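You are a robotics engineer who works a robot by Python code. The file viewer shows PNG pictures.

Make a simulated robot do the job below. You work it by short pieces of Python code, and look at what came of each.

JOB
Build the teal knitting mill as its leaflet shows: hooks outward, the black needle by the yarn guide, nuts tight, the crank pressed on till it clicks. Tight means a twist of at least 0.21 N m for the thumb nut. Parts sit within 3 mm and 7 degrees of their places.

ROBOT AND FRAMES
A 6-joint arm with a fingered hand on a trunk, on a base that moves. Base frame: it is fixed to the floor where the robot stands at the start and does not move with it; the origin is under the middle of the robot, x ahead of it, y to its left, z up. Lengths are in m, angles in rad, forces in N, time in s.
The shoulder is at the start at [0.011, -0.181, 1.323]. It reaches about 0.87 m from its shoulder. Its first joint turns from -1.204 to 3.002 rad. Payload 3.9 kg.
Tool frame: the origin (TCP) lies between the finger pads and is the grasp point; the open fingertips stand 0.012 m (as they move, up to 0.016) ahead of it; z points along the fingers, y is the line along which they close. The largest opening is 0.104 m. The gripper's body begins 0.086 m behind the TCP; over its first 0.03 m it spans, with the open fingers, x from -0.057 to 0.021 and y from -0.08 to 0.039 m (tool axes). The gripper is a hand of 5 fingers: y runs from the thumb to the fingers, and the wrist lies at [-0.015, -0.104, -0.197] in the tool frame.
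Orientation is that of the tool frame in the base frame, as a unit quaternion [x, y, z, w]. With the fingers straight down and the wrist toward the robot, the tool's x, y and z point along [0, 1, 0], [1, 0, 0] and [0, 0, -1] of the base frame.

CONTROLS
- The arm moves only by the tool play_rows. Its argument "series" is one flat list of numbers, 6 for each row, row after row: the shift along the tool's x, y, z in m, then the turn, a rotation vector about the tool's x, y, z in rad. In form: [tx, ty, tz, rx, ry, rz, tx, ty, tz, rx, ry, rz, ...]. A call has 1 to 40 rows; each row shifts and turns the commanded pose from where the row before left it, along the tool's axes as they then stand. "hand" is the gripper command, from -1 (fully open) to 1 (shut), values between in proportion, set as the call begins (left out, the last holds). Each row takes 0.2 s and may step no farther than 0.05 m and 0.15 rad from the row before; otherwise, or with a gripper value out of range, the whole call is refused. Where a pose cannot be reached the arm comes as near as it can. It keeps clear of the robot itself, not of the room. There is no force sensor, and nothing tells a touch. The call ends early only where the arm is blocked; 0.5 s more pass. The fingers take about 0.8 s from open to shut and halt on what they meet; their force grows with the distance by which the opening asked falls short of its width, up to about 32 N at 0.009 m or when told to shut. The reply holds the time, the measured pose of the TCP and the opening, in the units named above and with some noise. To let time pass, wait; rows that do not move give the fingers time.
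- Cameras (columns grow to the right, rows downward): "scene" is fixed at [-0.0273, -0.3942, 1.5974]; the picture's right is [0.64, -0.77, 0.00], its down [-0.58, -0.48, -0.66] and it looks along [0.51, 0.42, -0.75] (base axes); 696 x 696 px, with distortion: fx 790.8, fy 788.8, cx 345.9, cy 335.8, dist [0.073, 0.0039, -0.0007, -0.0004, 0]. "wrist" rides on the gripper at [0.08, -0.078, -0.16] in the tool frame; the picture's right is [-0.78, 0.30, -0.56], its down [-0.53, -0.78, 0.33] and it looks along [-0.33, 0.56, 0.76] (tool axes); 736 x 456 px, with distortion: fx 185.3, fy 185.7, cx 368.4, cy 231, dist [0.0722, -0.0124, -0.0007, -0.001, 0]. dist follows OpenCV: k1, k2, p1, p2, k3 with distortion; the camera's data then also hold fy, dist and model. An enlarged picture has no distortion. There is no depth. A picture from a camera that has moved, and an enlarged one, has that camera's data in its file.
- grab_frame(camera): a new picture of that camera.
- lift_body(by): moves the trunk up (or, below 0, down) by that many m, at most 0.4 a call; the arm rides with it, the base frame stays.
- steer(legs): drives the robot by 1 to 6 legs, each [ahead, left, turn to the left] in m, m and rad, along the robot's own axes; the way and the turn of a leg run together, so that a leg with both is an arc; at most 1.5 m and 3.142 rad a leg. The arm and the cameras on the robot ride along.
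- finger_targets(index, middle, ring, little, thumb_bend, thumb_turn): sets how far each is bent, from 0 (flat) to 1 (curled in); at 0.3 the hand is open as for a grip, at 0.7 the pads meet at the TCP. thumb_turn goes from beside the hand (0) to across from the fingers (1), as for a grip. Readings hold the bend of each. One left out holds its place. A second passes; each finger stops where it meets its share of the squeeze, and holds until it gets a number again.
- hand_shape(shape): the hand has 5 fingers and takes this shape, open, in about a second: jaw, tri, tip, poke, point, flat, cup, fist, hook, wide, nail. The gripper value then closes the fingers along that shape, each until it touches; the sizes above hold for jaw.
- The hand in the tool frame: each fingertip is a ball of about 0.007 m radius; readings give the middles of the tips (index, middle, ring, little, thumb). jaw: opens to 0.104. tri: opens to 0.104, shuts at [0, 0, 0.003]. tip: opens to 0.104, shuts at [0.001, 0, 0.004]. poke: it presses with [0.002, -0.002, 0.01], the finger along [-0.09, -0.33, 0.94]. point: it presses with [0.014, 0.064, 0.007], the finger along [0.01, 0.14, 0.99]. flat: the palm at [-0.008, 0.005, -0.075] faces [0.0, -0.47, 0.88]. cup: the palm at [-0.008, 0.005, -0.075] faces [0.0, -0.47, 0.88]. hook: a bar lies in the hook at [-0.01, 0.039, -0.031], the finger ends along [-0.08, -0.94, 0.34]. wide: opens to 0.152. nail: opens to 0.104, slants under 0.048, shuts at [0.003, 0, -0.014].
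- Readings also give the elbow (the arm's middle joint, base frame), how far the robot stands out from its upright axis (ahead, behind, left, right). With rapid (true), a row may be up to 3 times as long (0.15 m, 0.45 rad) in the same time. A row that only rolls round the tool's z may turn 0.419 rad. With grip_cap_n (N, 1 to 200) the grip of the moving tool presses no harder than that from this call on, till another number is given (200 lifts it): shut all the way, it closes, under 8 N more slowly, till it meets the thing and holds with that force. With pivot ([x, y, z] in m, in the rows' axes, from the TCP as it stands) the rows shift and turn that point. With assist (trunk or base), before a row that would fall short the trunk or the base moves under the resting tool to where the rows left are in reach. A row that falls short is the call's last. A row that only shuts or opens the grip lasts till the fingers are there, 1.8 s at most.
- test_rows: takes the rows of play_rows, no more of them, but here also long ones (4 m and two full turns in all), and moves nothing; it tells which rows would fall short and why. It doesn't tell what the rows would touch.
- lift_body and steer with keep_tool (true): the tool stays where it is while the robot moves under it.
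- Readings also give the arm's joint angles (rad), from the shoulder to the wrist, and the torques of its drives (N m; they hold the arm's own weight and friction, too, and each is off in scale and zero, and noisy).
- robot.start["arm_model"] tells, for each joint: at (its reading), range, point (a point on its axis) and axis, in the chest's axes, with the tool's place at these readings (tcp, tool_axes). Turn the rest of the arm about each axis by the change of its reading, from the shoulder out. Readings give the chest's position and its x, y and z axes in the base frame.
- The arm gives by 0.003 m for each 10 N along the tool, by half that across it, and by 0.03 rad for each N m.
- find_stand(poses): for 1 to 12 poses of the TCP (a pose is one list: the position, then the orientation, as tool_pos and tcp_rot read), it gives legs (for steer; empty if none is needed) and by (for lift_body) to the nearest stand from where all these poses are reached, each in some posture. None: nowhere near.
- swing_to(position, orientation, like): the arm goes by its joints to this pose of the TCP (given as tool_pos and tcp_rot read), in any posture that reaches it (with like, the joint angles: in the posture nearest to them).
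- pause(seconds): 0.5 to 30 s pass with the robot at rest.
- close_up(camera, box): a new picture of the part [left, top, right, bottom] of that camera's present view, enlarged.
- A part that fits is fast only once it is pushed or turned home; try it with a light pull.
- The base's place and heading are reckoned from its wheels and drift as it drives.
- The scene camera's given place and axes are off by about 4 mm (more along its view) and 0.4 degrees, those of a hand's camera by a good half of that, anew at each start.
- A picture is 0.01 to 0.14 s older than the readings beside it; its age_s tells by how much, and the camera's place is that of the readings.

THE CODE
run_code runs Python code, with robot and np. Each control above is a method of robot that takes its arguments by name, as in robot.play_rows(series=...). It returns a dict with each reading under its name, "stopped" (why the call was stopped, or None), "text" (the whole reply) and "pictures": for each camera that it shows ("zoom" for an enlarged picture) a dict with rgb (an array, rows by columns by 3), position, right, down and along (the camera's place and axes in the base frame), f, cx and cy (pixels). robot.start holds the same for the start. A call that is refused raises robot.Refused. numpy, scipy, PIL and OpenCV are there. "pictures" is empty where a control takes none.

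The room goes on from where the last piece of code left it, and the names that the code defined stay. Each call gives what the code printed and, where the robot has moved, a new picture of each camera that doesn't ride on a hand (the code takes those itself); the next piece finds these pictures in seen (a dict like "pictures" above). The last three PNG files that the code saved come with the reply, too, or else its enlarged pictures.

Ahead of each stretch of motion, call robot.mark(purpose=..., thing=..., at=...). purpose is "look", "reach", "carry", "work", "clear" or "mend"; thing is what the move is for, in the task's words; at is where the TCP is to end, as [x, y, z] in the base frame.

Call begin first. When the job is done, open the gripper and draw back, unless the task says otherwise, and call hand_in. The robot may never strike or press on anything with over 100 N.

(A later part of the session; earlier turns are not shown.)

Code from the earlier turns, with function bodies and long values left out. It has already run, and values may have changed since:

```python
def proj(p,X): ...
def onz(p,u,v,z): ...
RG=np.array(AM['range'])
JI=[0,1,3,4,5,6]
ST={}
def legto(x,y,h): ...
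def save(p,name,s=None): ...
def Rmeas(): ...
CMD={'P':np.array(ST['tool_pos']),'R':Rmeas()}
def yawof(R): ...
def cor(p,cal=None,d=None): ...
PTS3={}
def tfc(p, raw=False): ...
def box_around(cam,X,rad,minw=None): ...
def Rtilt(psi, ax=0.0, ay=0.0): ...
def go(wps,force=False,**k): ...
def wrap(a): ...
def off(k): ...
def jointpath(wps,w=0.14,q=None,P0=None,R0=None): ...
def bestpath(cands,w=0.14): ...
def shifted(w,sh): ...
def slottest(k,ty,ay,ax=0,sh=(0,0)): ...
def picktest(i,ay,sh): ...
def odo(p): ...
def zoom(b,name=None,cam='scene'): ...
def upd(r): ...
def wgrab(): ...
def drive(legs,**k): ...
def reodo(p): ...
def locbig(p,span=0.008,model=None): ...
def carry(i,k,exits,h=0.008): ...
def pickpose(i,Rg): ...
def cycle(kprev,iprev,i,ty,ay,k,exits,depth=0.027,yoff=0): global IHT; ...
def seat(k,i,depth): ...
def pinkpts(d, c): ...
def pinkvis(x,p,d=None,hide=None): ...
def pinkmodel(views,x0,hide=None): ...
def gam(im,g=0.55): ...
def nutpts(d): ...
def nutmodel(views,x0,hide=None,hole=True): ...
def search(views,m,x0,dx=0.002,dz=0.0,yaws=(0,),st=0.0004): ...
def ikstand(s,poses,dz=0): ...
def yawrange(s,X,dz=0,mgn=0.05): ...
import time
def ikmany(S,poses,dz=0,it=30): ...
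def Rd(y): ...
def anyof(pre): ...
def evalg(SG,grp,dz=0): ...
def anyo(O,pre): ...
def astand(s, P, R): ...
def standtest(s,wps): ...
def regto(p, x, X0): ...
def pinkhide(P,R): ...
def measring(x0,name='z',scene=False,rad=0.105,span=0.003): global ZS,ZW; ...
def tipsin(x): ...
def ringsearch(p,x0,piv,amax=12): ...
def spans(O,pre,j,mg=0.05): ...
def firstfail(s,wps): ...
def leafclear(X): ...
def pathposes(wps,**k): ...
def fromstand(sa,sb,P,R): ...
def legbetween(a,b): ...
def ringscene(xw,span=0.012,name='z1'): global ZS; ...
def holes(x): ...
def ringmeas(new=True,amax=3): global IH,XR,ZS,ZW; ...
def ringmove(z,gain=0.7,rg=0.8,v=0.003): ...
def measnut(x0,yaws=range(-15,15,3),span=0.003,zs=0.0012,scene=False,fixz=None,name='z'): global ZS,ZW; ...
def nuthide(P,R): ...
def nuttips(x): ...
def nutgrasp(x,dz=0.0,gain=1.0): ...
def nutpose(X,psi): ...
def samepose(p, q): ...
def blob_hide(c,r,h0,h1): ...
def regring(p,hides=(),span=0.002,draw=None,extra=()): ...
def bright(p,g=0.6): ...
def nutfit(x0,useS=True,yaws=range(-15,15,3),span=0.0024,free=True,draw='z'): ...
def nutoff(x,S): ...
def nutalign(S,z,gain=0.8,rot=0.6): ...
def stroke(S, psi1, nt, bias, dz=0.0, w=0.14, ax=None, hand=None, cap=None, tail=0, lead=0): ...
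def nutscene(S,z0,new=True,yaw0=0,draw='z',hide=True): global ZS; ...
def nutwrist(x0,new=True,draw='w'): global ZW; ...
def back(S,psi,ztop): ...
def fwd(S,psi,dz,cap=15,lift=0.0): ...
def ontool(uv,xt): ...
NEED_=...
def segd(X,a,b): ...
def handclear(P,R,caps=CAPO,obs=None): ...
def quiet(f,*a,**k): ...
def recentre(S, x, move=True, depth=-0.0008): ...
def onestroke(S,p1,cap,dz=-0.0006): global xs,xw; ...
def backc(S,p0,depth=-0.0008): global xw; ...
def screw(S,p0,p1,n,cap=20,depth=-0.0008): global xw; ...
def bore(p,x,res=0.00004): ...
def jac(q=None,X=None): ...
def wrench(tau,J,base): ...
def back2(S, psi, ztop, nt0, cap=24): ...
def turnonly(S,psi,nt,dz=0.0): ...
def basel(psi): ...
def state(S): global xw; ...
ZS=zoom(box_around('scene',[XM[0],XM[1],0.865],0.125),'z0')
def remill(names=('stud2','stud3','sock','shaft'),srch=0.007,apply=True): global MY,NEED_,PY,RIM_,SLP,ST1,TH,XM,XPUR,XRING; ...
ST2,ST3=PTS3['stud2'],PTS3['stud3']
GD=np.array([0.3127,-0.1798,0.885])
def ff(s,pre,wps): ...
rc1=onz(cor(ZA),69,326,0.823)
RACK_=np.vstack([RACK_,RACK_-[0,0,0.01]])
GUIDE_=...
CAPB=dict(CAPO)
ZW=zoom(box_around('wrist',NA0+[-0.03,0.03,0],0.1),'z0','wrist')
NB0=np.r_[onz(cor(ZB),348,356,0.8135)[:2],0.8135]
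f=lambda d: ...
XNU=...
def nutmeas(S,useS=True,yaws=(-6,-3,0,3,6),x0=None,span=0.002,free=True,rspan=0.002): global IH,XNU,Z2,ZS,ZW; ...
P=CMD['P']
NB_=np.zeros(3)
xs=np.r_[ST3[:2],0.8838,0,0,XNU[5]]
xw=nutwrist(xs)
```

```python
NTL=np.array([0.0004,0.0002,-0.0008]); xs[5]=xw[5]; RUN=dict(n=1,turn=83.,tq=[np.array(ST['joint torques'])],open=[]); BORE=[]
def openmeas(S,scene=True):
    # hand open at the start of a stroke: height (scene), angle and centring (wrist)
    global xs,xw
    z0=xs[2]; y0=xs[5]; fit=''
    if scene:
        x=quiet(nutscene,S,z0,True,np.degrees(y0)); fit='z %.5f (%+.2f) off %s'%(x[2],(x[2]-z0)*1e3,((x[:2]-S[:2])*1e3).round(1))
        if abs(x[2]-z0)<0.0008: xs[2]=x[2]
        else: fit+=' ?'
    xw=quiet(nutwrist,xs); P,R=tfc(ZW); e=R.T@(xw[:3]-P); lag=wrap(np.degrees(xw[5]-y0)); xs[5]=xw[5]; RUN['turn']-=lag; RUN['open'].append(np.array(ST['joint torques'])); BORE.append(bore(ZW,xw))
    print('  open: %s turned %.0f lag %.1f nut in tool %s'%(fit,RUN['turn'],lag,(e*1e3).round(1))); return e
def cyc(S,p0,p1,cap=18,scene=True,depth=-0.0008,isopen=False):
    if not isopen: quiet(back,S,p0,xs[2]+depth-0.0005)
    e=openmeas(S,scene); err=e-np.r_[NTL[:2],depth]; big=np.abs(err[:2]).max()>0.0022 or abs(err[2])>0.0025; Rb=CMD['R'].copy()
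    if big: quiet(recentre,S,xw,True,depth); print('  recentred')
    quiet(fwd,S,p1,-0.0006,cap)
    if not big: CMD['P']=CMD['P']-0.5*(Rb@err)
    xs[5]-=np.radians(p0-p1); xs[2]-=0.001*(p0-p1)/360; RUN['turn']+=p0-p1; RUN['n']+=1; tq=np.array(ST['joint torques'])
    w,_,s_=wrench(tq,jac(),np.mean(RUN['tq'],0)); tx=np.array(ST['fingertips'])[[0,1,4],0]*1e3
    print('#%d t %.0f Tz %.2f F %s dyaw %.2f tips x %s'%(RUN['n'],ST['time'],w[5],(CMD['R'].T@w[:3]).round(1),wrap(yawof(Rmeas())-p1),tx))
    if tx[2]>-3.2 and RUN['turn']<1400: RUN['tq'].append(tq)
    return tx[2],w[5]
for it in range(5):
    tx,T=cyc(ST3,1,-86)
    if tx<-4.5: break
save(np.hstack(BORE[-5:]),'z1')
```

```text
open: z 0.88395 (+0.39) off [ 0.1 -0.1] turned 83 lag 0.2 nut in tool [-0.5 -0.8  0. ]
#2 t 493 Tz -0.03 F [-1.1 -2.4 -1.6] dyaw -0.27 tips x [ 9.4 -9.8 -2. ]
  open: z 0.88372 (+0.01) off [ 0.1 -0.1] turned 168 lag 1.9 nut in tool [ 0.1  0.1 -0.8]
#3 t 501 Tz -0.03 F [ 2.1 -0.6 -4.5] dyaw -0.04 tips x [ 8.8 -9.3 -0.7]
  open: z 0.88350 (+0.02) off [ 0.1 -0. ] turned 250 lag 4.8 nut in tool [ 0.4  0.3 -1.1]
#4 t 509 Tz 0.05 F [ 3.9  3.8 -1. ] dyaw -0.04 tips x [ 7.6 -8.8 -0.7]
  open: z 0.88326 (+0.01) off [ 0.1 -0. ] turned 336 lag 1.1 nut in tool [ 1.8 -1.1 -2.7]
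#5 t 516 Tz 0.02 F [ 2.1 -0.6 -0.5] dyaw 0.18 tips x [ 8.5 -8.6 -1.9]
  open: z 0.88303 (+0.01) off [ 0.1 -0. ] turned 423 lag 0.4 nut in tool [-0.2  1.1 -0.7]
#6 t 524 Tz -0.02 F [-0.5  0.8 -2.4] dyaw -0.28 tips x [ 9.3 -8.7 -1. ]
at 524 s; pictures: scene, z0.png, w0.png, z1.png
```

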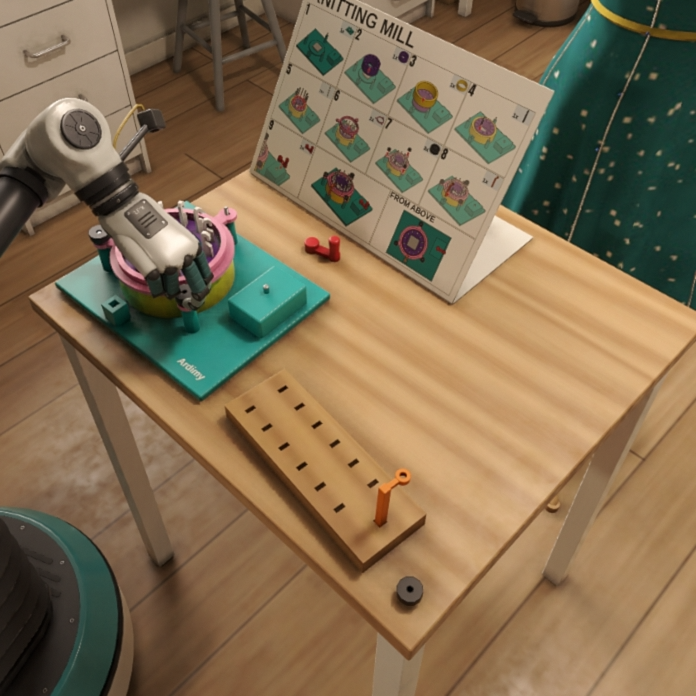

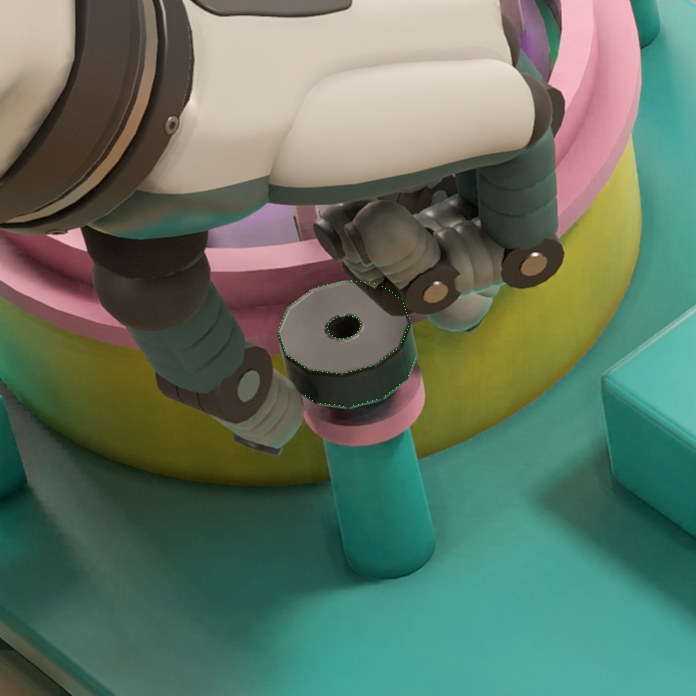

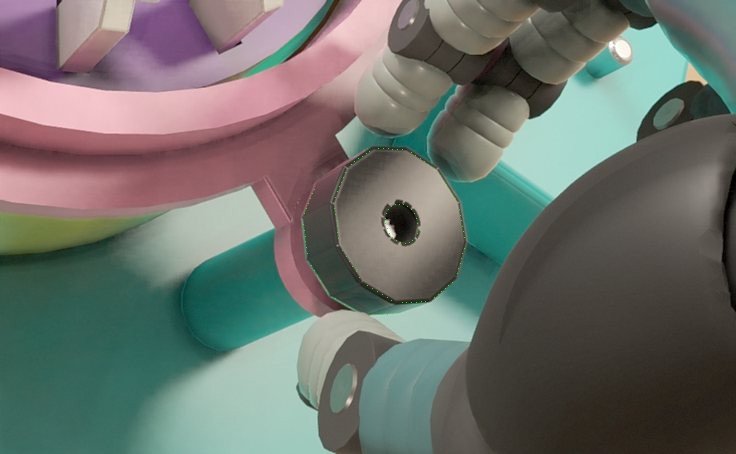

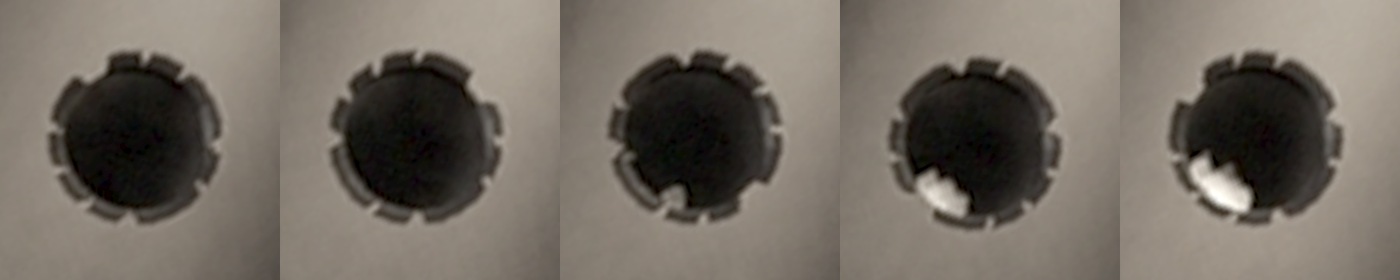

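```python
for it in range(10):
    tx,T=cyc(ST3,1,-86)
    if tx<-4.5: break
save(np.hstack(BORE[-5:]),'z1')
```

```text
open: z 0.88280 (+0.01) off [ 0. -0.] turned 510 lag -0.1 nut in tool [ 0.8  0.1 -0.6]
#7 t 532 Tz -0.01 F [-1.   0.6 -0.6] dyaw -0.27 tips x [ 9.2 -8.9 -0.8]
  open: z 0.88255 (-0.00) off [ 0.1 -0.1] turned 598 lag -1.8 nut in tool [-0.2  1.2 -1.7]
#8 t 540 Tz -0.01 F [-3.   1.5 -0. ] dyaw -0.17 tips x [ 8.1 -8.9 -1.1]
  open: z 0.88229 (-0.02) off [ 0.1 -0.1] turned 680 lag 5.7 nut in tool [ 1.5 -0.6 -3. ]
#9 t 547 Tz -0.03 F [ 1.2  2.1 -0.4] dyaw -0.28 tips x [ 9.2 -9.1 -1.5]
  open: z 0.88207 (+0.02) off [ 0.1 -0.1] turned 761 lag 5.8 nut in tool [ 0.5  0.6 -0.2]
#10 t 555 Tz -0.00 F [-1.5  2.5 -0.3] dyaw -0.05 tips x [ 9.4 -9.9 -0.5]
  open: z 0.88184 (+0.01) off [ 0. -0.] turned 843 lag 4.7 nut in tool [ 1.2  0.7 -1.4]
#11 t 563 Tz 0.04 F [1.3 2.5 0.7] dyaw -0.39 tips x [ 9.  -8.  -1.1]
  open: z 0.88161 (+0.01) off [ 0.1 -0.1] turned 926 lag 4.8 nut in tool [ 0.8  0.7 -1.9]
#12 t 570 Tz -0.02 F [ 1.4 -1.5  2. ] dyaw -0.05 tips x [ 9.1 -8.8  0.2]
  open: z 0.88137 (+0.00) off [ 0.2 -0.1] turned 1011 lag 2.0 nut in tool [-0.2  0.3 -0.6]
#13 t 578 Tz 0.06 F [ 0.1  0.  -0.8] dyaw -0.16 tips x [ 9.3 -9.6  1.5]
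  open: z 0.88113 (+0.00) off [ 0.1 -0.1] turned 1101 lag -3.2 nut in tool [ 1.8 -0.2 -3.1]
#14 t 585 Tz -0.02 F [ 0.8 -1.2  0.1] dyaw -0.16 tips x [ 8.8 -9.4 -1.2]
  open: z 0.88090 (+0.01) off [ 0.1 -0.1] turned 1188 lag -0.4 nut in tool [ 0.2  0.7 -1.1]
#15 t 593 Tz -0.00 F [-0.5 -0.7  0.5] dyaw -0.17 tips x [ 9.3 -9.3 -0.8]
  open: z 0.88066 (-0.00) off [ 0.1 -0.1] turned 1275 lag -0.3 nut in tool [ 1.3 -0.7 -2.5]
#16 t 601 Tz -0.01 F [ 1.1 -1.8  0.1] dyaw 0.07 tips x [ 8.9 -8.7 -1.5]
at 601 s; pictures: scene, z0.png, w0.png, z1.png
```

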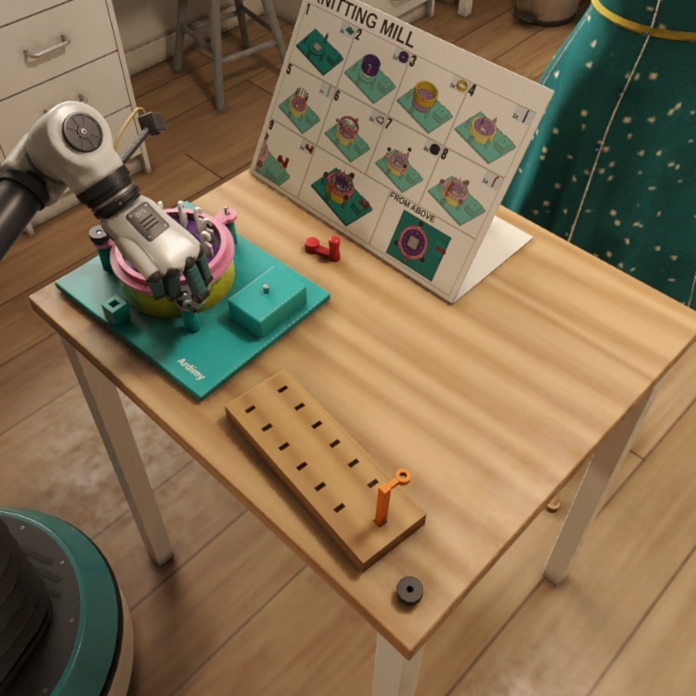

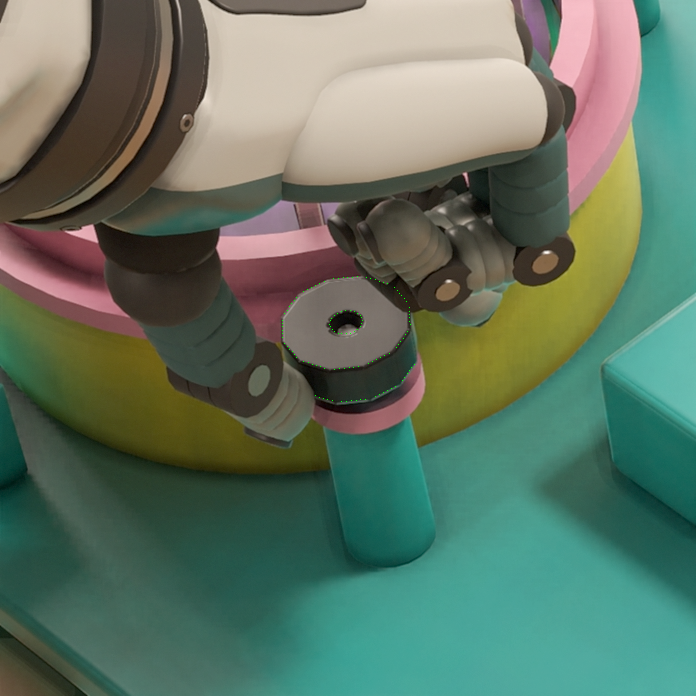

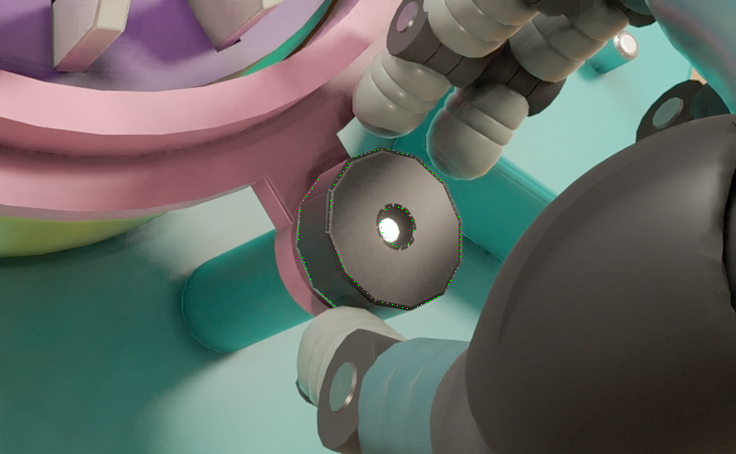

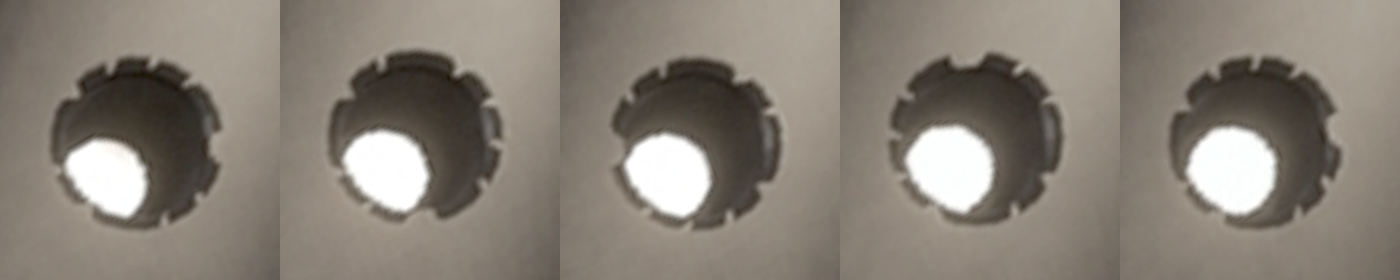

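```python
for it in range(3):
    tx,T=cyc(ST3,1,-86,cap=21)
    if tx<-3.5 or T<-0.12: break
xw=nutwrist(xs); BORE.append(bore(ZW,xw)); save(np.hstack(BORE[-5:]),'z1')
```

```text
open: z 0.88040 (-0.02) off [ 0.1 -0.1] turned 1365 lag -2.2 nut in tool [ 1.3  0.2 -1.5]
#17 t 608 Tz -0.02 F [ 1.9  0.6 -0.3] dyaw -0.27 tips x [ 8.9 -9.4 -1. ]
  open: z 0.88018 (+0.02) off [ 0.1 -0.1] turned 1453 lag -0.9 nut in tool [-0.4  0.7 -0.6]
#18 t 616 Tz -0.19 F [-6.1  1.8 -0.5] dyaw 0.29 tips x [10.6 -9.1 -5. ]
nut top in tool (mm) [-1.2 -0.1 -3.5] tips r [17.4 18.7 17.1] ang [ -33. -100.  117.] z [-7.6 -6.8 -5.8] tool-cmd [ 1.7  0.3 -1.2]
wrist: z 0.8812 yaw -10.0 off [-0.3  1. ] tilt [-0.7 -0.3]
at 616 s; pictures: scene, z0.png, w0.png, z1.png
```

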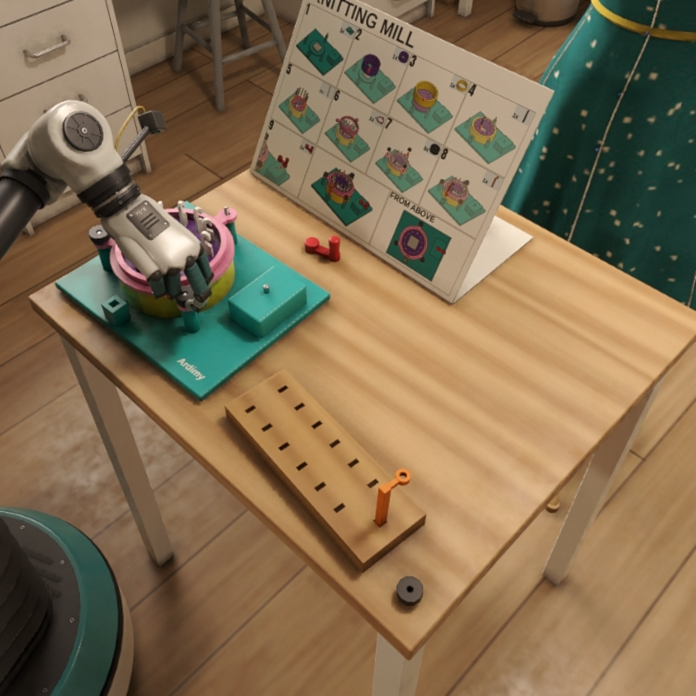

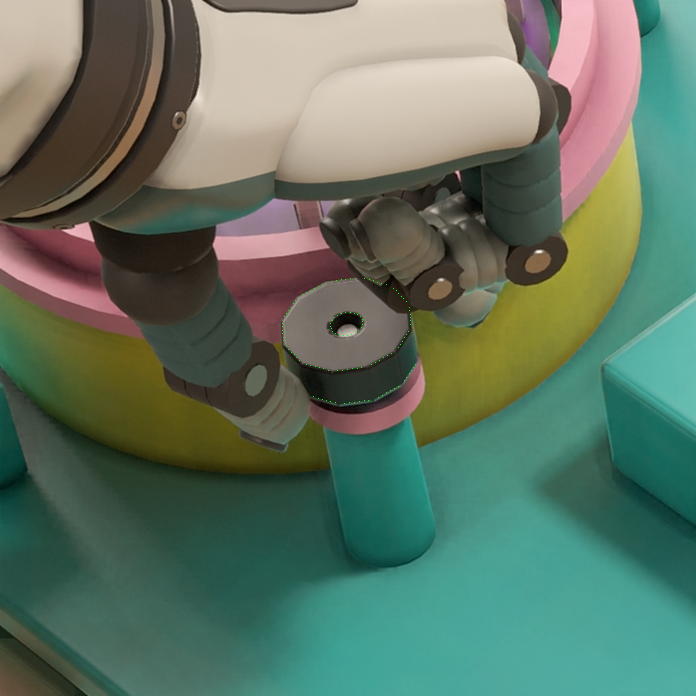

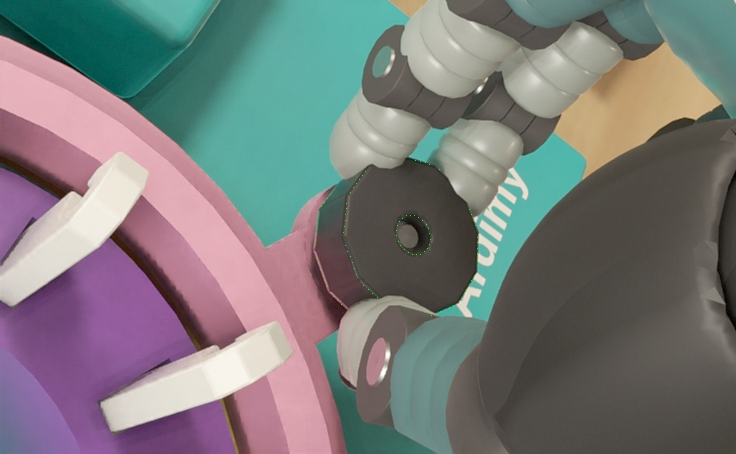

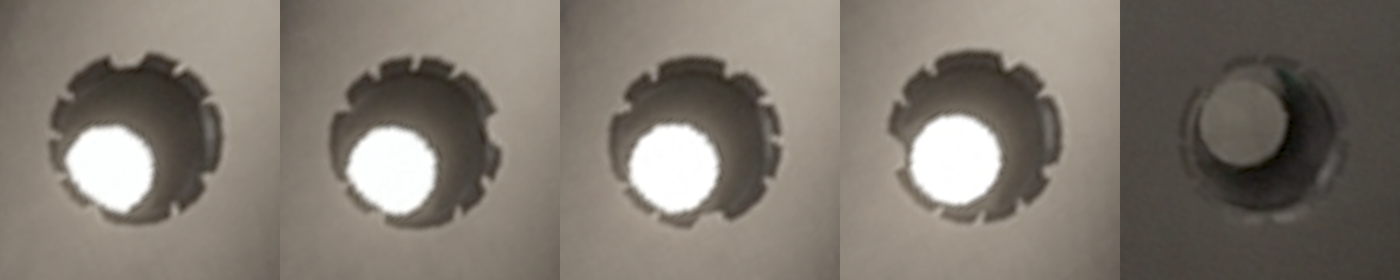

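```python
print(np.degrees(xs[5]),np.degrees(xw[5])); xs[5]=xs[5]+np.radians(24); xs[2]=0.8801; RUN['turn']-=24
tx,T=cyc(ST3,1,-86,cap=21,depth=-0.0012); xw=nutwrist(xs); BORE.append(bore(ZW,xw)); save(np.hstack(BORE[-5:]),'z1'); print(ST['joint torques'])
```

```text
-6.8826570319866365 -9.985514253078776
  open: z 0.88015 (+0.05) off [ 0.1 -0.1] turned 1514 lag 1.7 nut in tool [ 1.3 -0.  -3. ]
#19 t 624 Tz -0.06 F [-13.5 -11.1  -2. ] dyaw -0.29 tips x [ 8.6 -7.5 14. ]
nut top in tool (mm) [-5.8 -3.2 -3.2] tips r [17.7 14.4 20.1] ang [ 44. -17.  69.] z [-5.6 -6.2  0.2] tool-cmd [ 5.1 -4.1  0.6]
wrist: z 0.8809 yaw -75.2 off [-1.2 -1.6] tilt [0. 0.]
[5.93, -3.97, 0.13, 5.04, 0.19, -2.15, -0.46]
at 623 s; pictures: scene, z0.png, w0.png, z1.png
```

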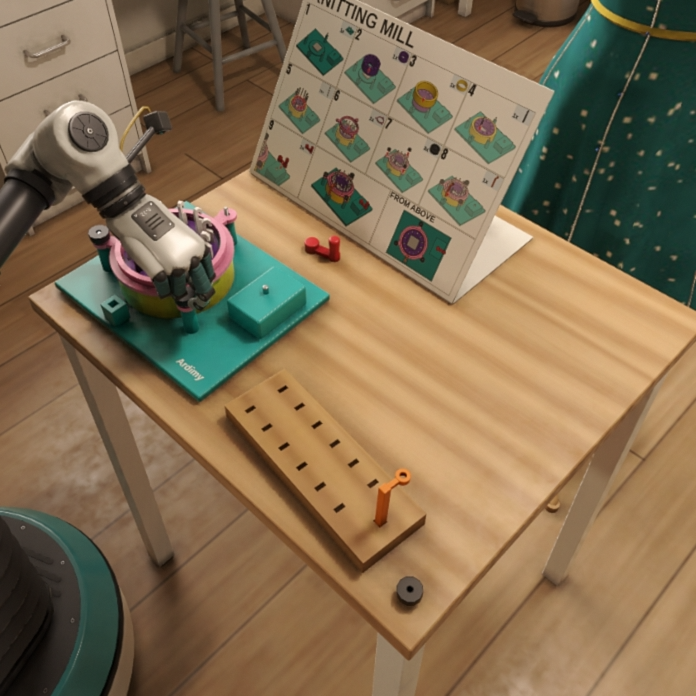

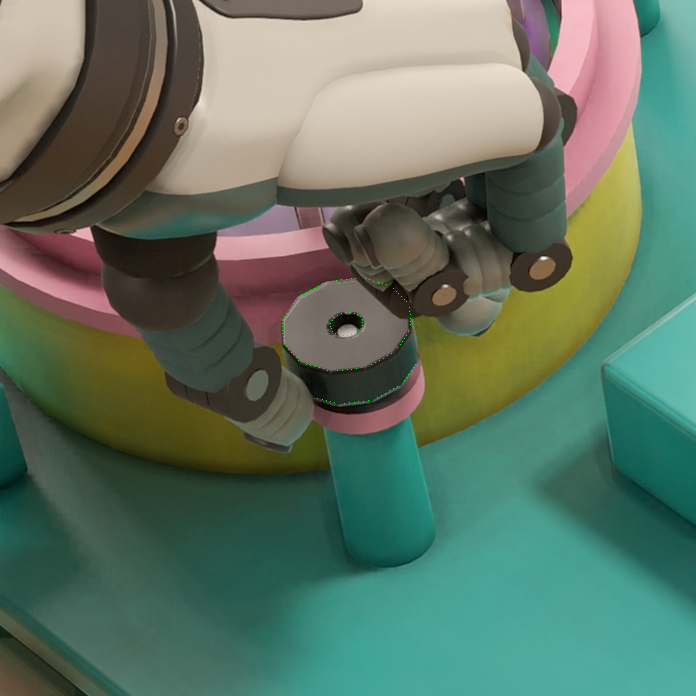

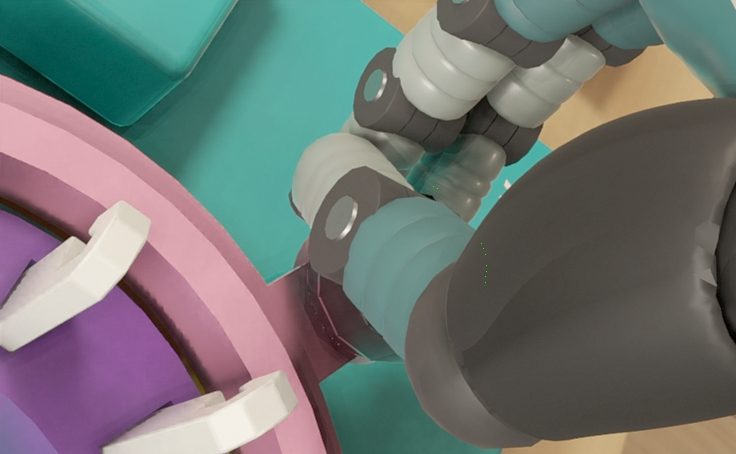

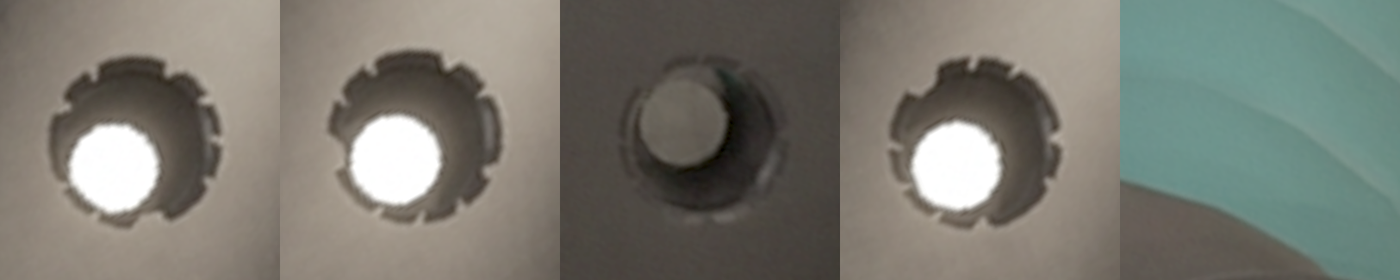

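```python
print(ST['fingertips'],ST['bend'])
robot.mark(purpose='mend',thing='thumb nut',at=(ST3+[0,0,0.02]).tolist())
r=upd(robot.finger_targets(index=0.56,middle=0.56)); print(ST['fingertips'])
go([(CMD['P']+[0,0,0.014],None,0.007)],ease=False)
R=Rtilt(-25,-3); go([(CMD['P']+[0,0,0.003],None),(ST3+[0,0,0.018],R)],hand=0.38,w=0.14); print(ST['fingertips'],ST['shape'])
remill(('stud2','sock','shaft')); ST2,ST3=PTS3['stud2'],PTS3['stud3']; xs[:2]=ST3[:2]; xs[2]=0.8801
x=nutscene(ST3,0.8801,True,np.degrees(xs[5])); xw=nutwrist(x); BORE.append(bore(ZW,xw)); BORE.append(bore(ZS,x)); save(np.hstack([BORE[-4],BORE[-2],BORE[-1]]),'z1')
```

```text
[[0.0086, 0.0066, 0.0032], [-0.0075, 0.0108, 0.0037], [-0.0248, -0.0042, -0.0658], [-0.0367, -0.0058, -0.0715], [0.014, 0.0003, -0.0028]] [0.7, 0.67, 1.0, 1.0, 0.68, 0.95]
[[0.0065, 0.0235, 0.0041], [-0.0061, 0.0266, 0.0047], [-0.0248, -0.0042, -0.0658], [-0.0359, -0.0058, -0.0711], [0.016, 0.0025, -0.0051]]
t 626.2 pos [0.3743, 0.1861, 0.8919] dP mm [-2.9 -1.9  0.5] dR deg [ 0.27 -0.8   0.1 ] yaw -85.9 w 0.0117 stop None chest z 1.3216
t 629.4 pos [0.3755, 0.1869, 0.8964] dP mm [-1.9 -1.5  0.5] dR deg [ 0.27 -0.8  -0.21] yaw -25.2 w 0.0324 stop None chest z 1.3219
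[[0.0087, 0.0232, 0.0038], [-0.0083, 0.0228, 0.0038], [-0.0259, -0.0076, -0.0559], [-0.0355, -0.0079, -0.0618], [0.0006, -0.0242, 0.0029]] tri
stud2 [-0.7  -0.32  0.  ] 0.023
sock [-0.7   0.65  0.  ] 0.044
shaft [-0.89 -0.95  0.  ] 0.077
turn -0.24 deg, centre shift [-0.57 -0.16 -0.  ] res [[0.11, -0.26], [0.15, -0.39], [-0.26, 0.64]]
nut: top z 0.8803 yaw -65.6 off [-0.2  0.2] fit 0.72
nut top in tool (mm) [ 1.5 -1.7 13.4] tips r [24.9 25.5 23.4] ang [  58.   18. -136.] z [12.1 11.9  8.2] tool-cmd [-2.2 -0.9 -1.5]
wrist: z 0.8808 yaw -66.3 off [-1.1  0.8] tilt [-0.2  2.4]
at 629 s; pictures: scene, z0.png, w0.png, z1.png
```

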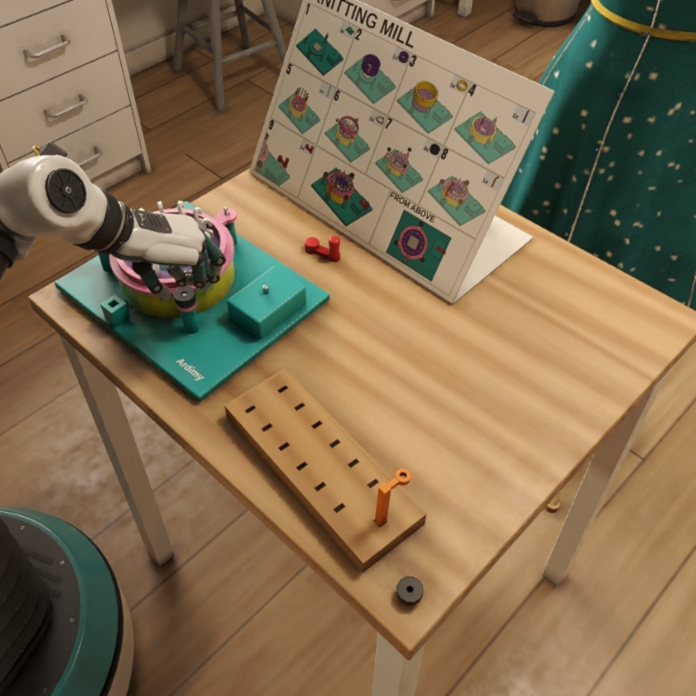

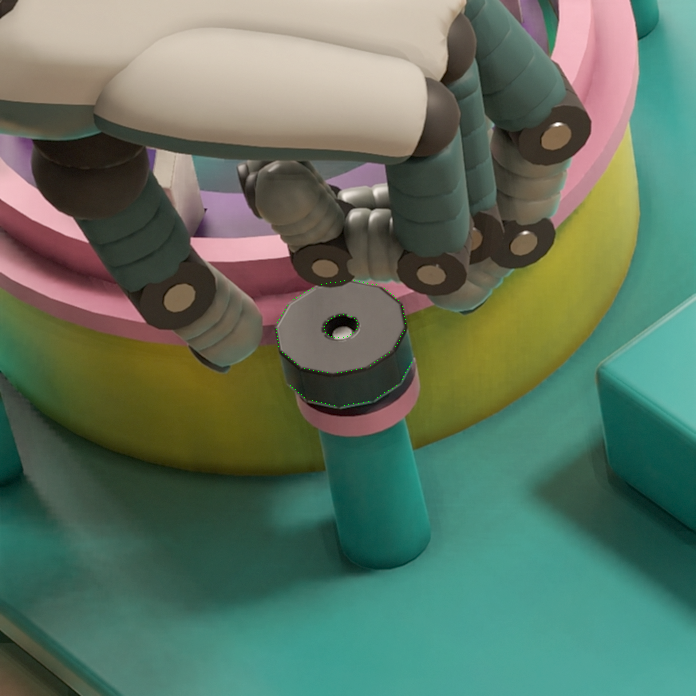

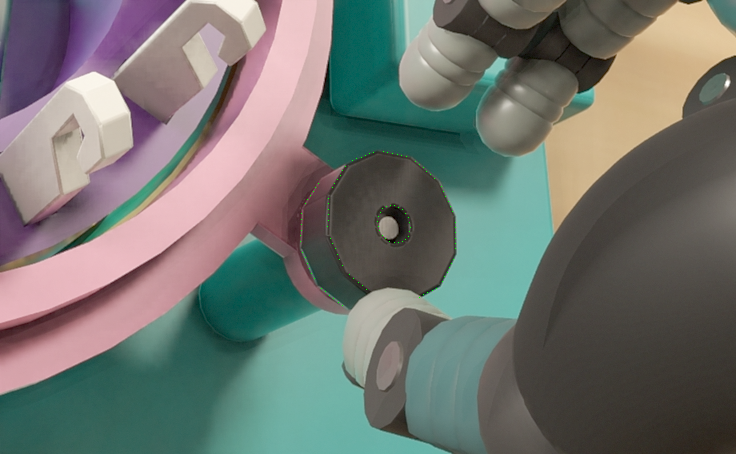

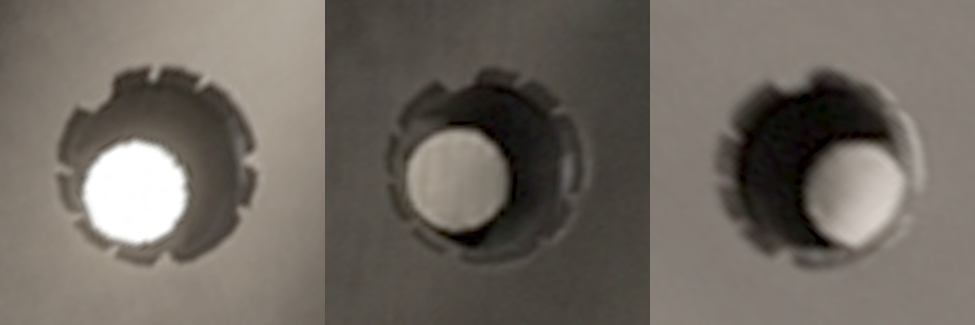

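```python
SK=PTS3['sock']; t0=time.time()
for s in [(-0.035,0.40,4),(-0.035,0.37,6),(-0.035,0.42,2),(-0.03,0.39,7),(-0.035,0.35,9),(-0.03,0.40,0)]:
    n0=[(np.array([0.45,0.15,0.92]),Rd(-10))]; n1=[(np.array([0.55,0.2,0.93]),Rd(20))]; nR=[(np.array([0.52,0.0,0.91]),Rd(-40)),(np.array([0.43,-0.2,0.89]),Rd(-60))]; res={}
    res['s2p']=ff(s,n0+n1,[(ST2+[0,0,0.003],Rtilt(y,-3)) for y in (35,60,80,100,110,120)])
    for y in (-80,-50,-20): res['B%d'%y]=ff(s,n0+nR,[(np.array([0.33,-0.27,0.87]),Rd(y))]+[(NB0+[0,0,z],Rtilt(y,-3)) for z in (0.04,0)])
    res['g78']=ff(s,n0,[(np.array([0.45,0.0,0.92]),Rd(40))]+[(GD+[0,0,z],Rd(78.6)) for z in (0.035,0)])
    res['k88']=ff(s,n0,[(np.array([0.45,0.2,0.93]),Rd(70))]+[([SK[0],SK[1],z],Rd(88)) for z in (0.925,0.895)])
    res['cr']=ff(s,n0,[(np.array([0.604,0.177,z]),Rd(5)) for z in (0.88,0.812)]+[(PTS3['shaft']+[0,0,z],Rd(-2)) for z in (0.03,0)])
    print(s,res)
print(time.time()-t0)
```

```text
(-0.035, 0.4, 4) {'s2p': ([5], 'stretch'), 'B-80': None, 'B-50': ([1], 'pose'), 'B-20': ([1], 'pose'), 'g78': None, 'k88': None, 'cr': None}
(-0.035, 0.37, 6) {'s2p': ([5], 'stretch'), 'B-80': None, 'B-50': ([1], 'pose'), 'B-20': ([1, 2], 'pose'), 'g78': None, 'k88': None, 'cr': None}
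(-0.035, 0.42, 2) {'s2p': ([5], 'stretch'), 'B-80': None, 'B-50': None, 'B-20': None, 'g78': ([2], 'stretch'), 'k88': None, 'cr': None}
(-0.03, 0.39, 7) {'s2p': None, 'B-80': ([1], 'pose'), 'B-50': ([1], 'pose'), 'B-20': ([1, 2], 'pose'), 'g78': None, 'k88': None, 'cr': None}
(-0.035, 0.35, 9) {'s2p': None, 'B-80': ([1], 'pose'), 'B-50': ([0, 1, 2], 'pose'), 'B-20': ([0, 1, 2], 'pose'), 'g78': None, 'k88': None, 'cr': None}
(-0.03, 0.4, 0) {'s2p': ([5], 'stretch'), 'B-80': None, 'B-50': None, 'B-20': None, 'g78': None, 'k88': ([1], 'pose'), 'cr': None}
8.701437950134277
at 629 s; pictures: scene
```

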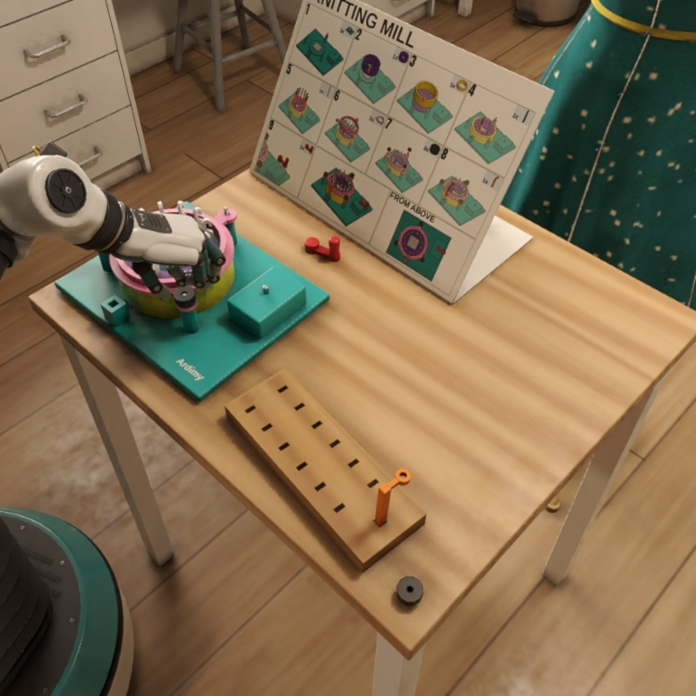

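```python
def pathcheck(wps,s=None,obs=(GUIDE_,RACK_)):
    w2=wps if s is None else [astand(s,w[0],w[1])+tuple(w[2:]) for w in wps]
    Q,oks=jointpath(w2,0.14); sv=dict(CMD); CMD['P'],CMD['R']=np.array(wps[0][0]),wps[0][1]; pp=pathposes(wps[1:],w=0.14,v=0.01); CMD.update(sv)
    cl=min(min(min(v) for v in handclear(P_,R_,CAPB,obs).values()) for P_,R_ in pp)
    return all(oks),cl,np.abs(np.diff(Q,axis=0)).max().round(2),np.minimum(Q-RG[JI,0],RG[JI,1]-Q).min().round(2),Q[-1].round(2)
pre=[(np.array([0.42,0.12,0.91]),Rtilt(-30,-3)),(np.array([0.5,0.0,0.9]),Rtilt(-50,-3)),(np.array([0.45,-0.17,0.88]),Rtilt(-80,-3))]
for s in (None,(-0.035,0.39,4)):
  for y in ((-110,-95) if s is None else (-80,-65)):
    for m1,m2 in (([0.37,-0.265,0.85],[0.30,-0.265,0.84]),([0.38,-0.25,0.88],[0.29,-0.26,0.87]),([0.37,-0.275,0.84],[0.30,-0.27,0.835])):
        R=Rtilt(y,-3); print(s,y,m1,pathcheck(pre+[(np.array(m1),R),(np.array(m2),R),(NB0+[0,0,0.018],R),(NB0,R)],s))
for s in [(-0.035,0.39,14),(-0.03,0.385,4),(-0.03,0.36,14),(-0.035,0.36,20)]:
    mg,Q=ikmany([s],[(ST2,Rtilt(y,-3)) for y in (35,78,121)]+[(GD,Rd(78.6)),(GD+[0,0,0.035],Rd(78.6)),([SK[0],SK[1],0.92],Rd(88))]); print(s,mg.round(2)); print(Q[0].round(2))
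```

```text
None -110 [0.37, -0.265, 0.85] (False, 7.8, np.float64(0.51), np.float64(0.15), array([-0.29,  0.98,  1.07,  0.44, -1.26,  2.04]))
None -110 [0.38, -0.25, 0.88] (True, 8.2, np.float64(0.28), np.float64(0.42), array([-0.29,  0.98,  1.07,  0.44, -1.26,  2.04]))
None -110 [0.37, -0.275, 0.84] (False, 8.6, np.float64(0.36), np.float64(0.4), array([-0.29,  0.98,  1.07,  0.44, -1.26,  2.04]))
None -95 [0.37, -0.265, 0.85] (True, 7.9, np.float64(0.3), np.float64(0.42), array([-0.51,  1.05,  1.2 ,  0.45, -1.06,  2.01]))
None -95 [0.38, -0.25, 0.88] (True, 9.2, np.float64(0.41), np.float64(0.29), array([-0.51,  1.05,  1.2 ,  0.45, -1.06,  2.01]))
None -95 [0.37, -0.275, 0.84] (True, 9.2, np.float64(0.37), np.float64(0.42), array([-0.51,  1.05,  1.2 ,  0.45, -1.06,  2.01]))
(-0.035, 0.39, 4) -80 [0.37, -0.265, 0.85] (True, 9.6, np.float64(0.19), np.float64(0.42), array([-0.35,  0.88,  1.42,  0.15, -1.08,  1.7 ]))
(-0.035, 0.39, 4) -80 [0.38, -0.25, 0.88] (True, 11.1, np.float64(0.21), np.float64(0.42), array([-0.35,  0.88,  1.42,  0.15, -1.08,  1.7 ]))
(-0.035, 0.39, 4) -80 [0.37, -0.275, 0.84] (True, 11.1, np.float64(0.2), np.float64(0.42), array([-0.35,  0.88,  1.42,  0.15, -1.08,  1.7 ]))
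(-0.035, 0.39, 4) -65 [0.37, -0.265, 0.85] (True, 11.8, np.float64(0.21), np.float64(0.42), array([-0.49,  0.96,  1.44,  0.17, -0.84,  1.62]))
(-0.035, 0.39, 4) -65 [0.38, -0.25, 0.88] (True, 14.8, np.float64(0.29), np.float64(0.42), array([-0.49,  0.96,  1.44,  0.17, -0.84,  1.62]))
(-0.035, 0.39, 4) -65 [0.37, -0.275, 0.84] (True, 14.5, np.float64(0.21), np.float64(0.42), array([-0.49,  0.96,  1.44,  0.17, -0.84,  1.62]))
(-0.035, 0.39, 14) [[0.61 0.48 0.16 0.56 0.43 0.27]]
[[ 0.24  0.2   1.66  0.44 -1.23 -0.35]
 [ 0.46  0.32  1.36  0.93 -1.53 -1.11]
 [ 0.88  0.22  0.66  0.78 -1.85 -1.95]
 [-0.23  1.28  0.87  2.13 -1.44 -2.01]
 [-0.49  1.46  0.95  2.43 -1.35 -2.04]
 [-0.11  0.46  2.24  1.05 -1.64 -0.82]]
(-0.03, 0.385, 4) [[ 0.37  0.43 -1.    0.34  0.36  0.02]]
[[ 0.37 -0.03  1.52  0.32 -1.28 -0.53]
 [ 0.61  0.08  1.18  0.74 -1.58 -1.24]
 [ 1.03  0.03  0.41  0.62 -1.78 -2.05]
 [ 0.27  1.03  0.88  1.6  -1.67 -1.89]
 [ 0.17  1.13  1.01  1.74 -1.65 -1.8 ]
 [ 0.08  0.05  2.13  0.77 -1.98 -1.06]]
(-0.03, 0.36, 14) [[ 0.51  0.47  0.15  0.43 -1.    0.23]]
[[ 0.24  0.11  1.67  0.35 -1.25 -0.35]
 [ 0.46  0.25  1.39  0.86 -1.54 -1.08]
 [ 0.84  0.17  0.75  0.77 -1.86 -1.88]
 [-0.56  1.43  1.07  2.44 -1.22 -2.02]
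 [-0.67  1.55  1.1   2.6  -1.2  -2.07]
 [-0.07  0.26  2.25  0.89 -1.78 -0.86]]
(-0.035, 0.36, 20) [[ 0.66  0.54  0.12 -1.   -1.    0.21]]
[[ 0.16  0.26  1.73  0.42 -1.2  -0.22]
 [ 0.36  0.4   1.48  0.98 -1.47 -1.  ]
 [ 0.73  0.3   0.93  0.91 -1.88 -1.79]
 [-1.03  1.6   0.94  2.86 -1.19 -2.33]
 [-0.93  1.74  1.23  2.86 -0.8  -2.28]
 [-0.19  0.52  2.3   1.02 -1.53 -0.71]]
at 629 s; pictures: none, as the robot has not moved
```

```python
for s in [(-0.033,0.39,9.5),(-0.033,0.40,8)]:
  for y in (-95,-85):
    for m0,m1,m2 in (([0.45,-0.19,0.88],[0.385,-0.28,0.855],[0.30,-0.28,0.84]),([0.45,-0.19,0.88],[0.385,-0.29,0.85],[0.295,-0.285,0.835])):
        R=Rtilt(y,-3); w_=pre[:2]+[(np.array(m0),Rtilt(-75,-3)),(np.array(m1),R),(np.array(m2),R),(NB0+[0,-0.003,0.018],R),(NB0,R)]; print(s,y,m1,pathcheck(w_,s),ff(s,[],w_))
  mg,Q=ikmany([s],[(ST2,Rtilt(y,-3)) for y in (35,78,120)]+[(GD,Rd(78.6)),(GD+[0,0,0.035],Rd(78.6)),([SK[0],SK[1],0.92],Rd(88))]); print(s,mg.round(2),Q[0][2].round(2))
```

```text
(-0.033, 0.39, 9.5) -95 [0.385, -0.28, 0.855] (True, 9.2, np.float64(0.18), np.float64(0.42), array([-0.46,  0.97,  1.43,  0.29, -1.23,  2.02])) None
(-0.033, 0.39, 9.5) -95 [0.385, -0.29, 0.85] (True, 9.2, np.float64(0.19), np.float64(0.42), array([-0.46,  0.97,  1.43,  0.29, -1.23,  2.02])) None
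(-0.033, 0.39, 9.5) -85 [0.385, -0.28, 0.855] (True, 10.3, np.float64(0.19), np.float64(0.42), array([-0.58,  1.02,  1.47,  0.27, -1.08,  1.99])) None
(-0.033, 0.39, 9.5) -85 [0.385, -0.29, 0.85] (True, 10.3, np.float64(0.2), np.float64(0.42), array([-0.58,  1.02,  1.47,  0.27, -1.08,  1.99])) None
(-0.033, 0.39, 9.5) [[ 0.5   0.44 -1.    0.45  0.52  0.19]] [ 1.08  0.13  0.3   0.68 -1.72 -2.07]
(-0.033, 0.4, 8) -95 [0.385, -0.28, 0.855] (True, 9.2, np.float64(0.17), np.float64(0.42), array([-0.38,  0.93,  1.37,  0.26, -1.23,  1.93])) None
(-0.033, 0.4, 8) -95 [0.385, -0.29, 0.85] (True, 9.2, np.float64(0.2), np.float64(0.42), array([-0.38,  0.93,  1.37,  0.26, -1.23,  1.93])) None
(-0.033, 0.4, 8) -85 [0.385, -0.28, 0.855] (True, 10.3, np.float64(0.18), np.float64(0.42), array([-0.49,  0.98,  1.42,  0.25, -1.08,  1.9 ])) None
(-0.033, 0.4, 8) -85 [0.385, -0.29, 0.85] (True, 10.3, np.float64(0.19), np.float64(0.42), array([-0.49,  0.98,  1.42,  0.25, -1.08,  1.9 ])) None
(-0.033, 0.4, 8) [[ 0.49  0.43 -1.    0.35  0.4   0.18]] [ 1.06  0.12  0.34  0.67 -1.75 -2.07]
at 629 s; pictures: scene
```

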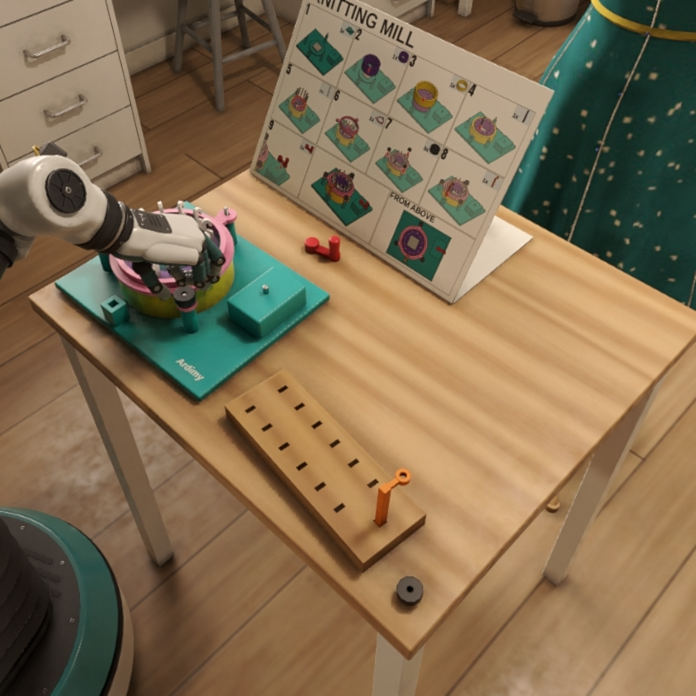

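```python
Zl=zoom([110,490,226,606],'z0'); q=cor(Zl)
SB=(-0.035,0.385,12.); YB_=-97
mg,Q=ikmany([SB],[(ST2,Rtilt(y,-3)) for y in (35,78,117)]+[(GD,Rd(78.6)),(GD+[0,0,0.035],Rd(78.6)),([SK[0],SK[1],0.92],Rd(88))]); print(mg.round(2),Q[0][2].round(2))
R=Rtilt(YB_,-3); wB=[(np.array([0.45,-0.19,0.88]),Rtilt(-78,-3)),(np.array([0.385,-0.28,0.855]),R),(np.array([0.30,-0.28,0.84]),R),(NB0+[0,-0.003,0.018],R),(NB0,R)]
print(pathcheck(pre[:2]+wB,SB),ff(SB,[],pre[:2]+wB))
```

```text
[[0.54 0.46 0.19 0.55 0.57 0.26]] [ 0.89  0.18  0.67  0.77 -1.82 -1.9 ]
(True, 9.2, np.float64(0.19), np.float64(0.42), array([-0.56,  1.02,  1.46,  0.36, -1.23,  2.14])) None
at 629 s; pictures: scene, z0.png
```

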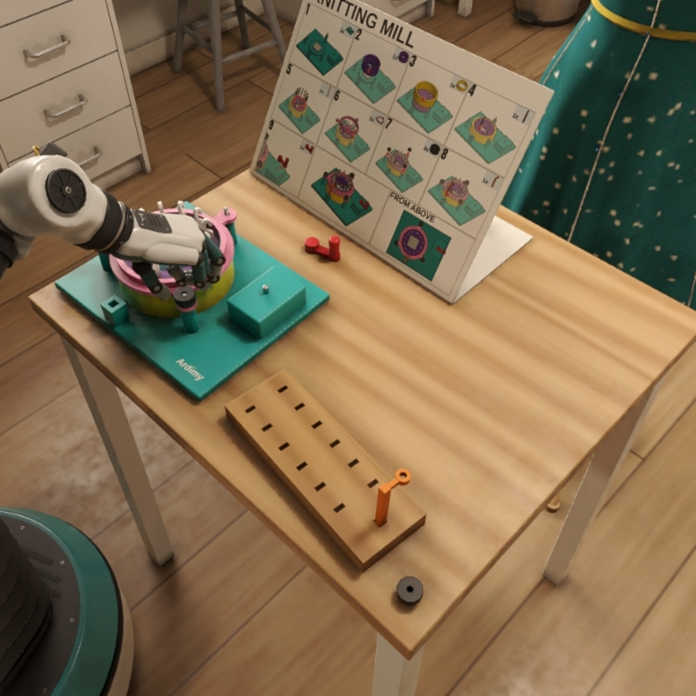

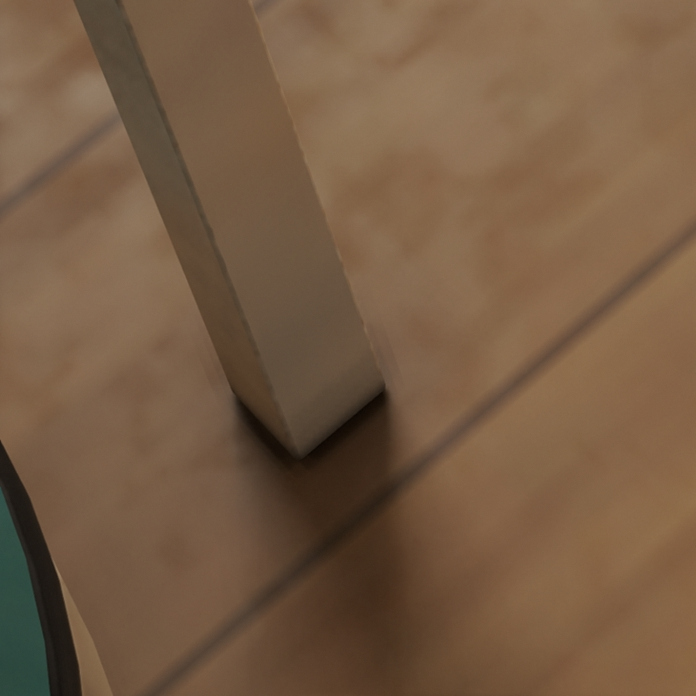

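```python
print(onz(q,300,458,0),onz(q,233,390,0))
Pk,Rk=astand(SB,np.array([0.45,-0.21,0.878]),Rtilt(-80,-3)); P=CMD['P']; c=[]
for a,y1 in (([0.42,0.13,0.912],-30),([0.44,0.13,0.912],-35)):
    for b,y2 in (([0.50,0.0,0.895],-50),([0.48,0.0,0.89],-55),([0.47,0.02,0.895],-55)):
        c.append([(P+[0.004,-0.008,0.008],None,0.02),(np.array(a),Rtilt(y1,-3),0.04),(np.array(b),Rtilt(y2,-3),0.048),(Pk,Rk,0.048)])
wps=bestpath(c); print([(w[0].round(3).tolist(),None if w[1] is None else round(yawof(w[1]))) for w in wps],min(min(min(v) for v in handclear(P_,R_,CAPB,(GUIDE_,NEED_)).values()) for P_,R_ in pathposes(wps,w=0.14)))
robot.mark(purpose='reach',thing='thumb nut',at=NB0.tolist())
go(wps,w=0.14,hand=0.30,cap=15)
drive([legto(SB[0],SB[1],np.radians(SB[2]))])
ZW=zoom(box_around('wrist',NB0+[0.03,0.04,0.02],0.1),'z0','wrist'); q=cor(ZW); print([proj(q,X).round(0) for X in (NB0,rc1,np.array([0.3367,-0.1843,0.8876]))])
```

```text
[0.2911 0.3592 0.    ] [0.2932 0.397  0.    ]
[([0.381, 0.18, 0.904], None), ([0.44, 0.13, 0.912], -35), ([0.47, 0.02, 0.895], -55), ([0.458, -0.12, 0.878], -75)] 33.5
t 632.5 pos [0.457, -0.123, 0.8773] dP mm [-1.1 -3.1 -0.7] dR deg [ 0.3  -0.52  0.11] yaw -75.3 w 0.0356 stop None chest z 1.3219
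cam-tool [ 0.4584 -0.1213  0.8774] minus cmd mm [ 0.3 -1.4 -0.6] deg [ 0.3  -0.62  0.19]
stopped None base [-0.037   0.3818  0.2094]
t 634.2 pos [0.4493, -0.2124, 0.8785] dP mm [-3.  -4.5  0.5] dR deg [ 0.21 -0.67  0.34] yaw -79.6 w 0.0356 stop None chest z 1.322
[array([411., 186.]), array([279., 164.]), array([440., 284.])]
at 634 s; pictures: scene, z0.png
```

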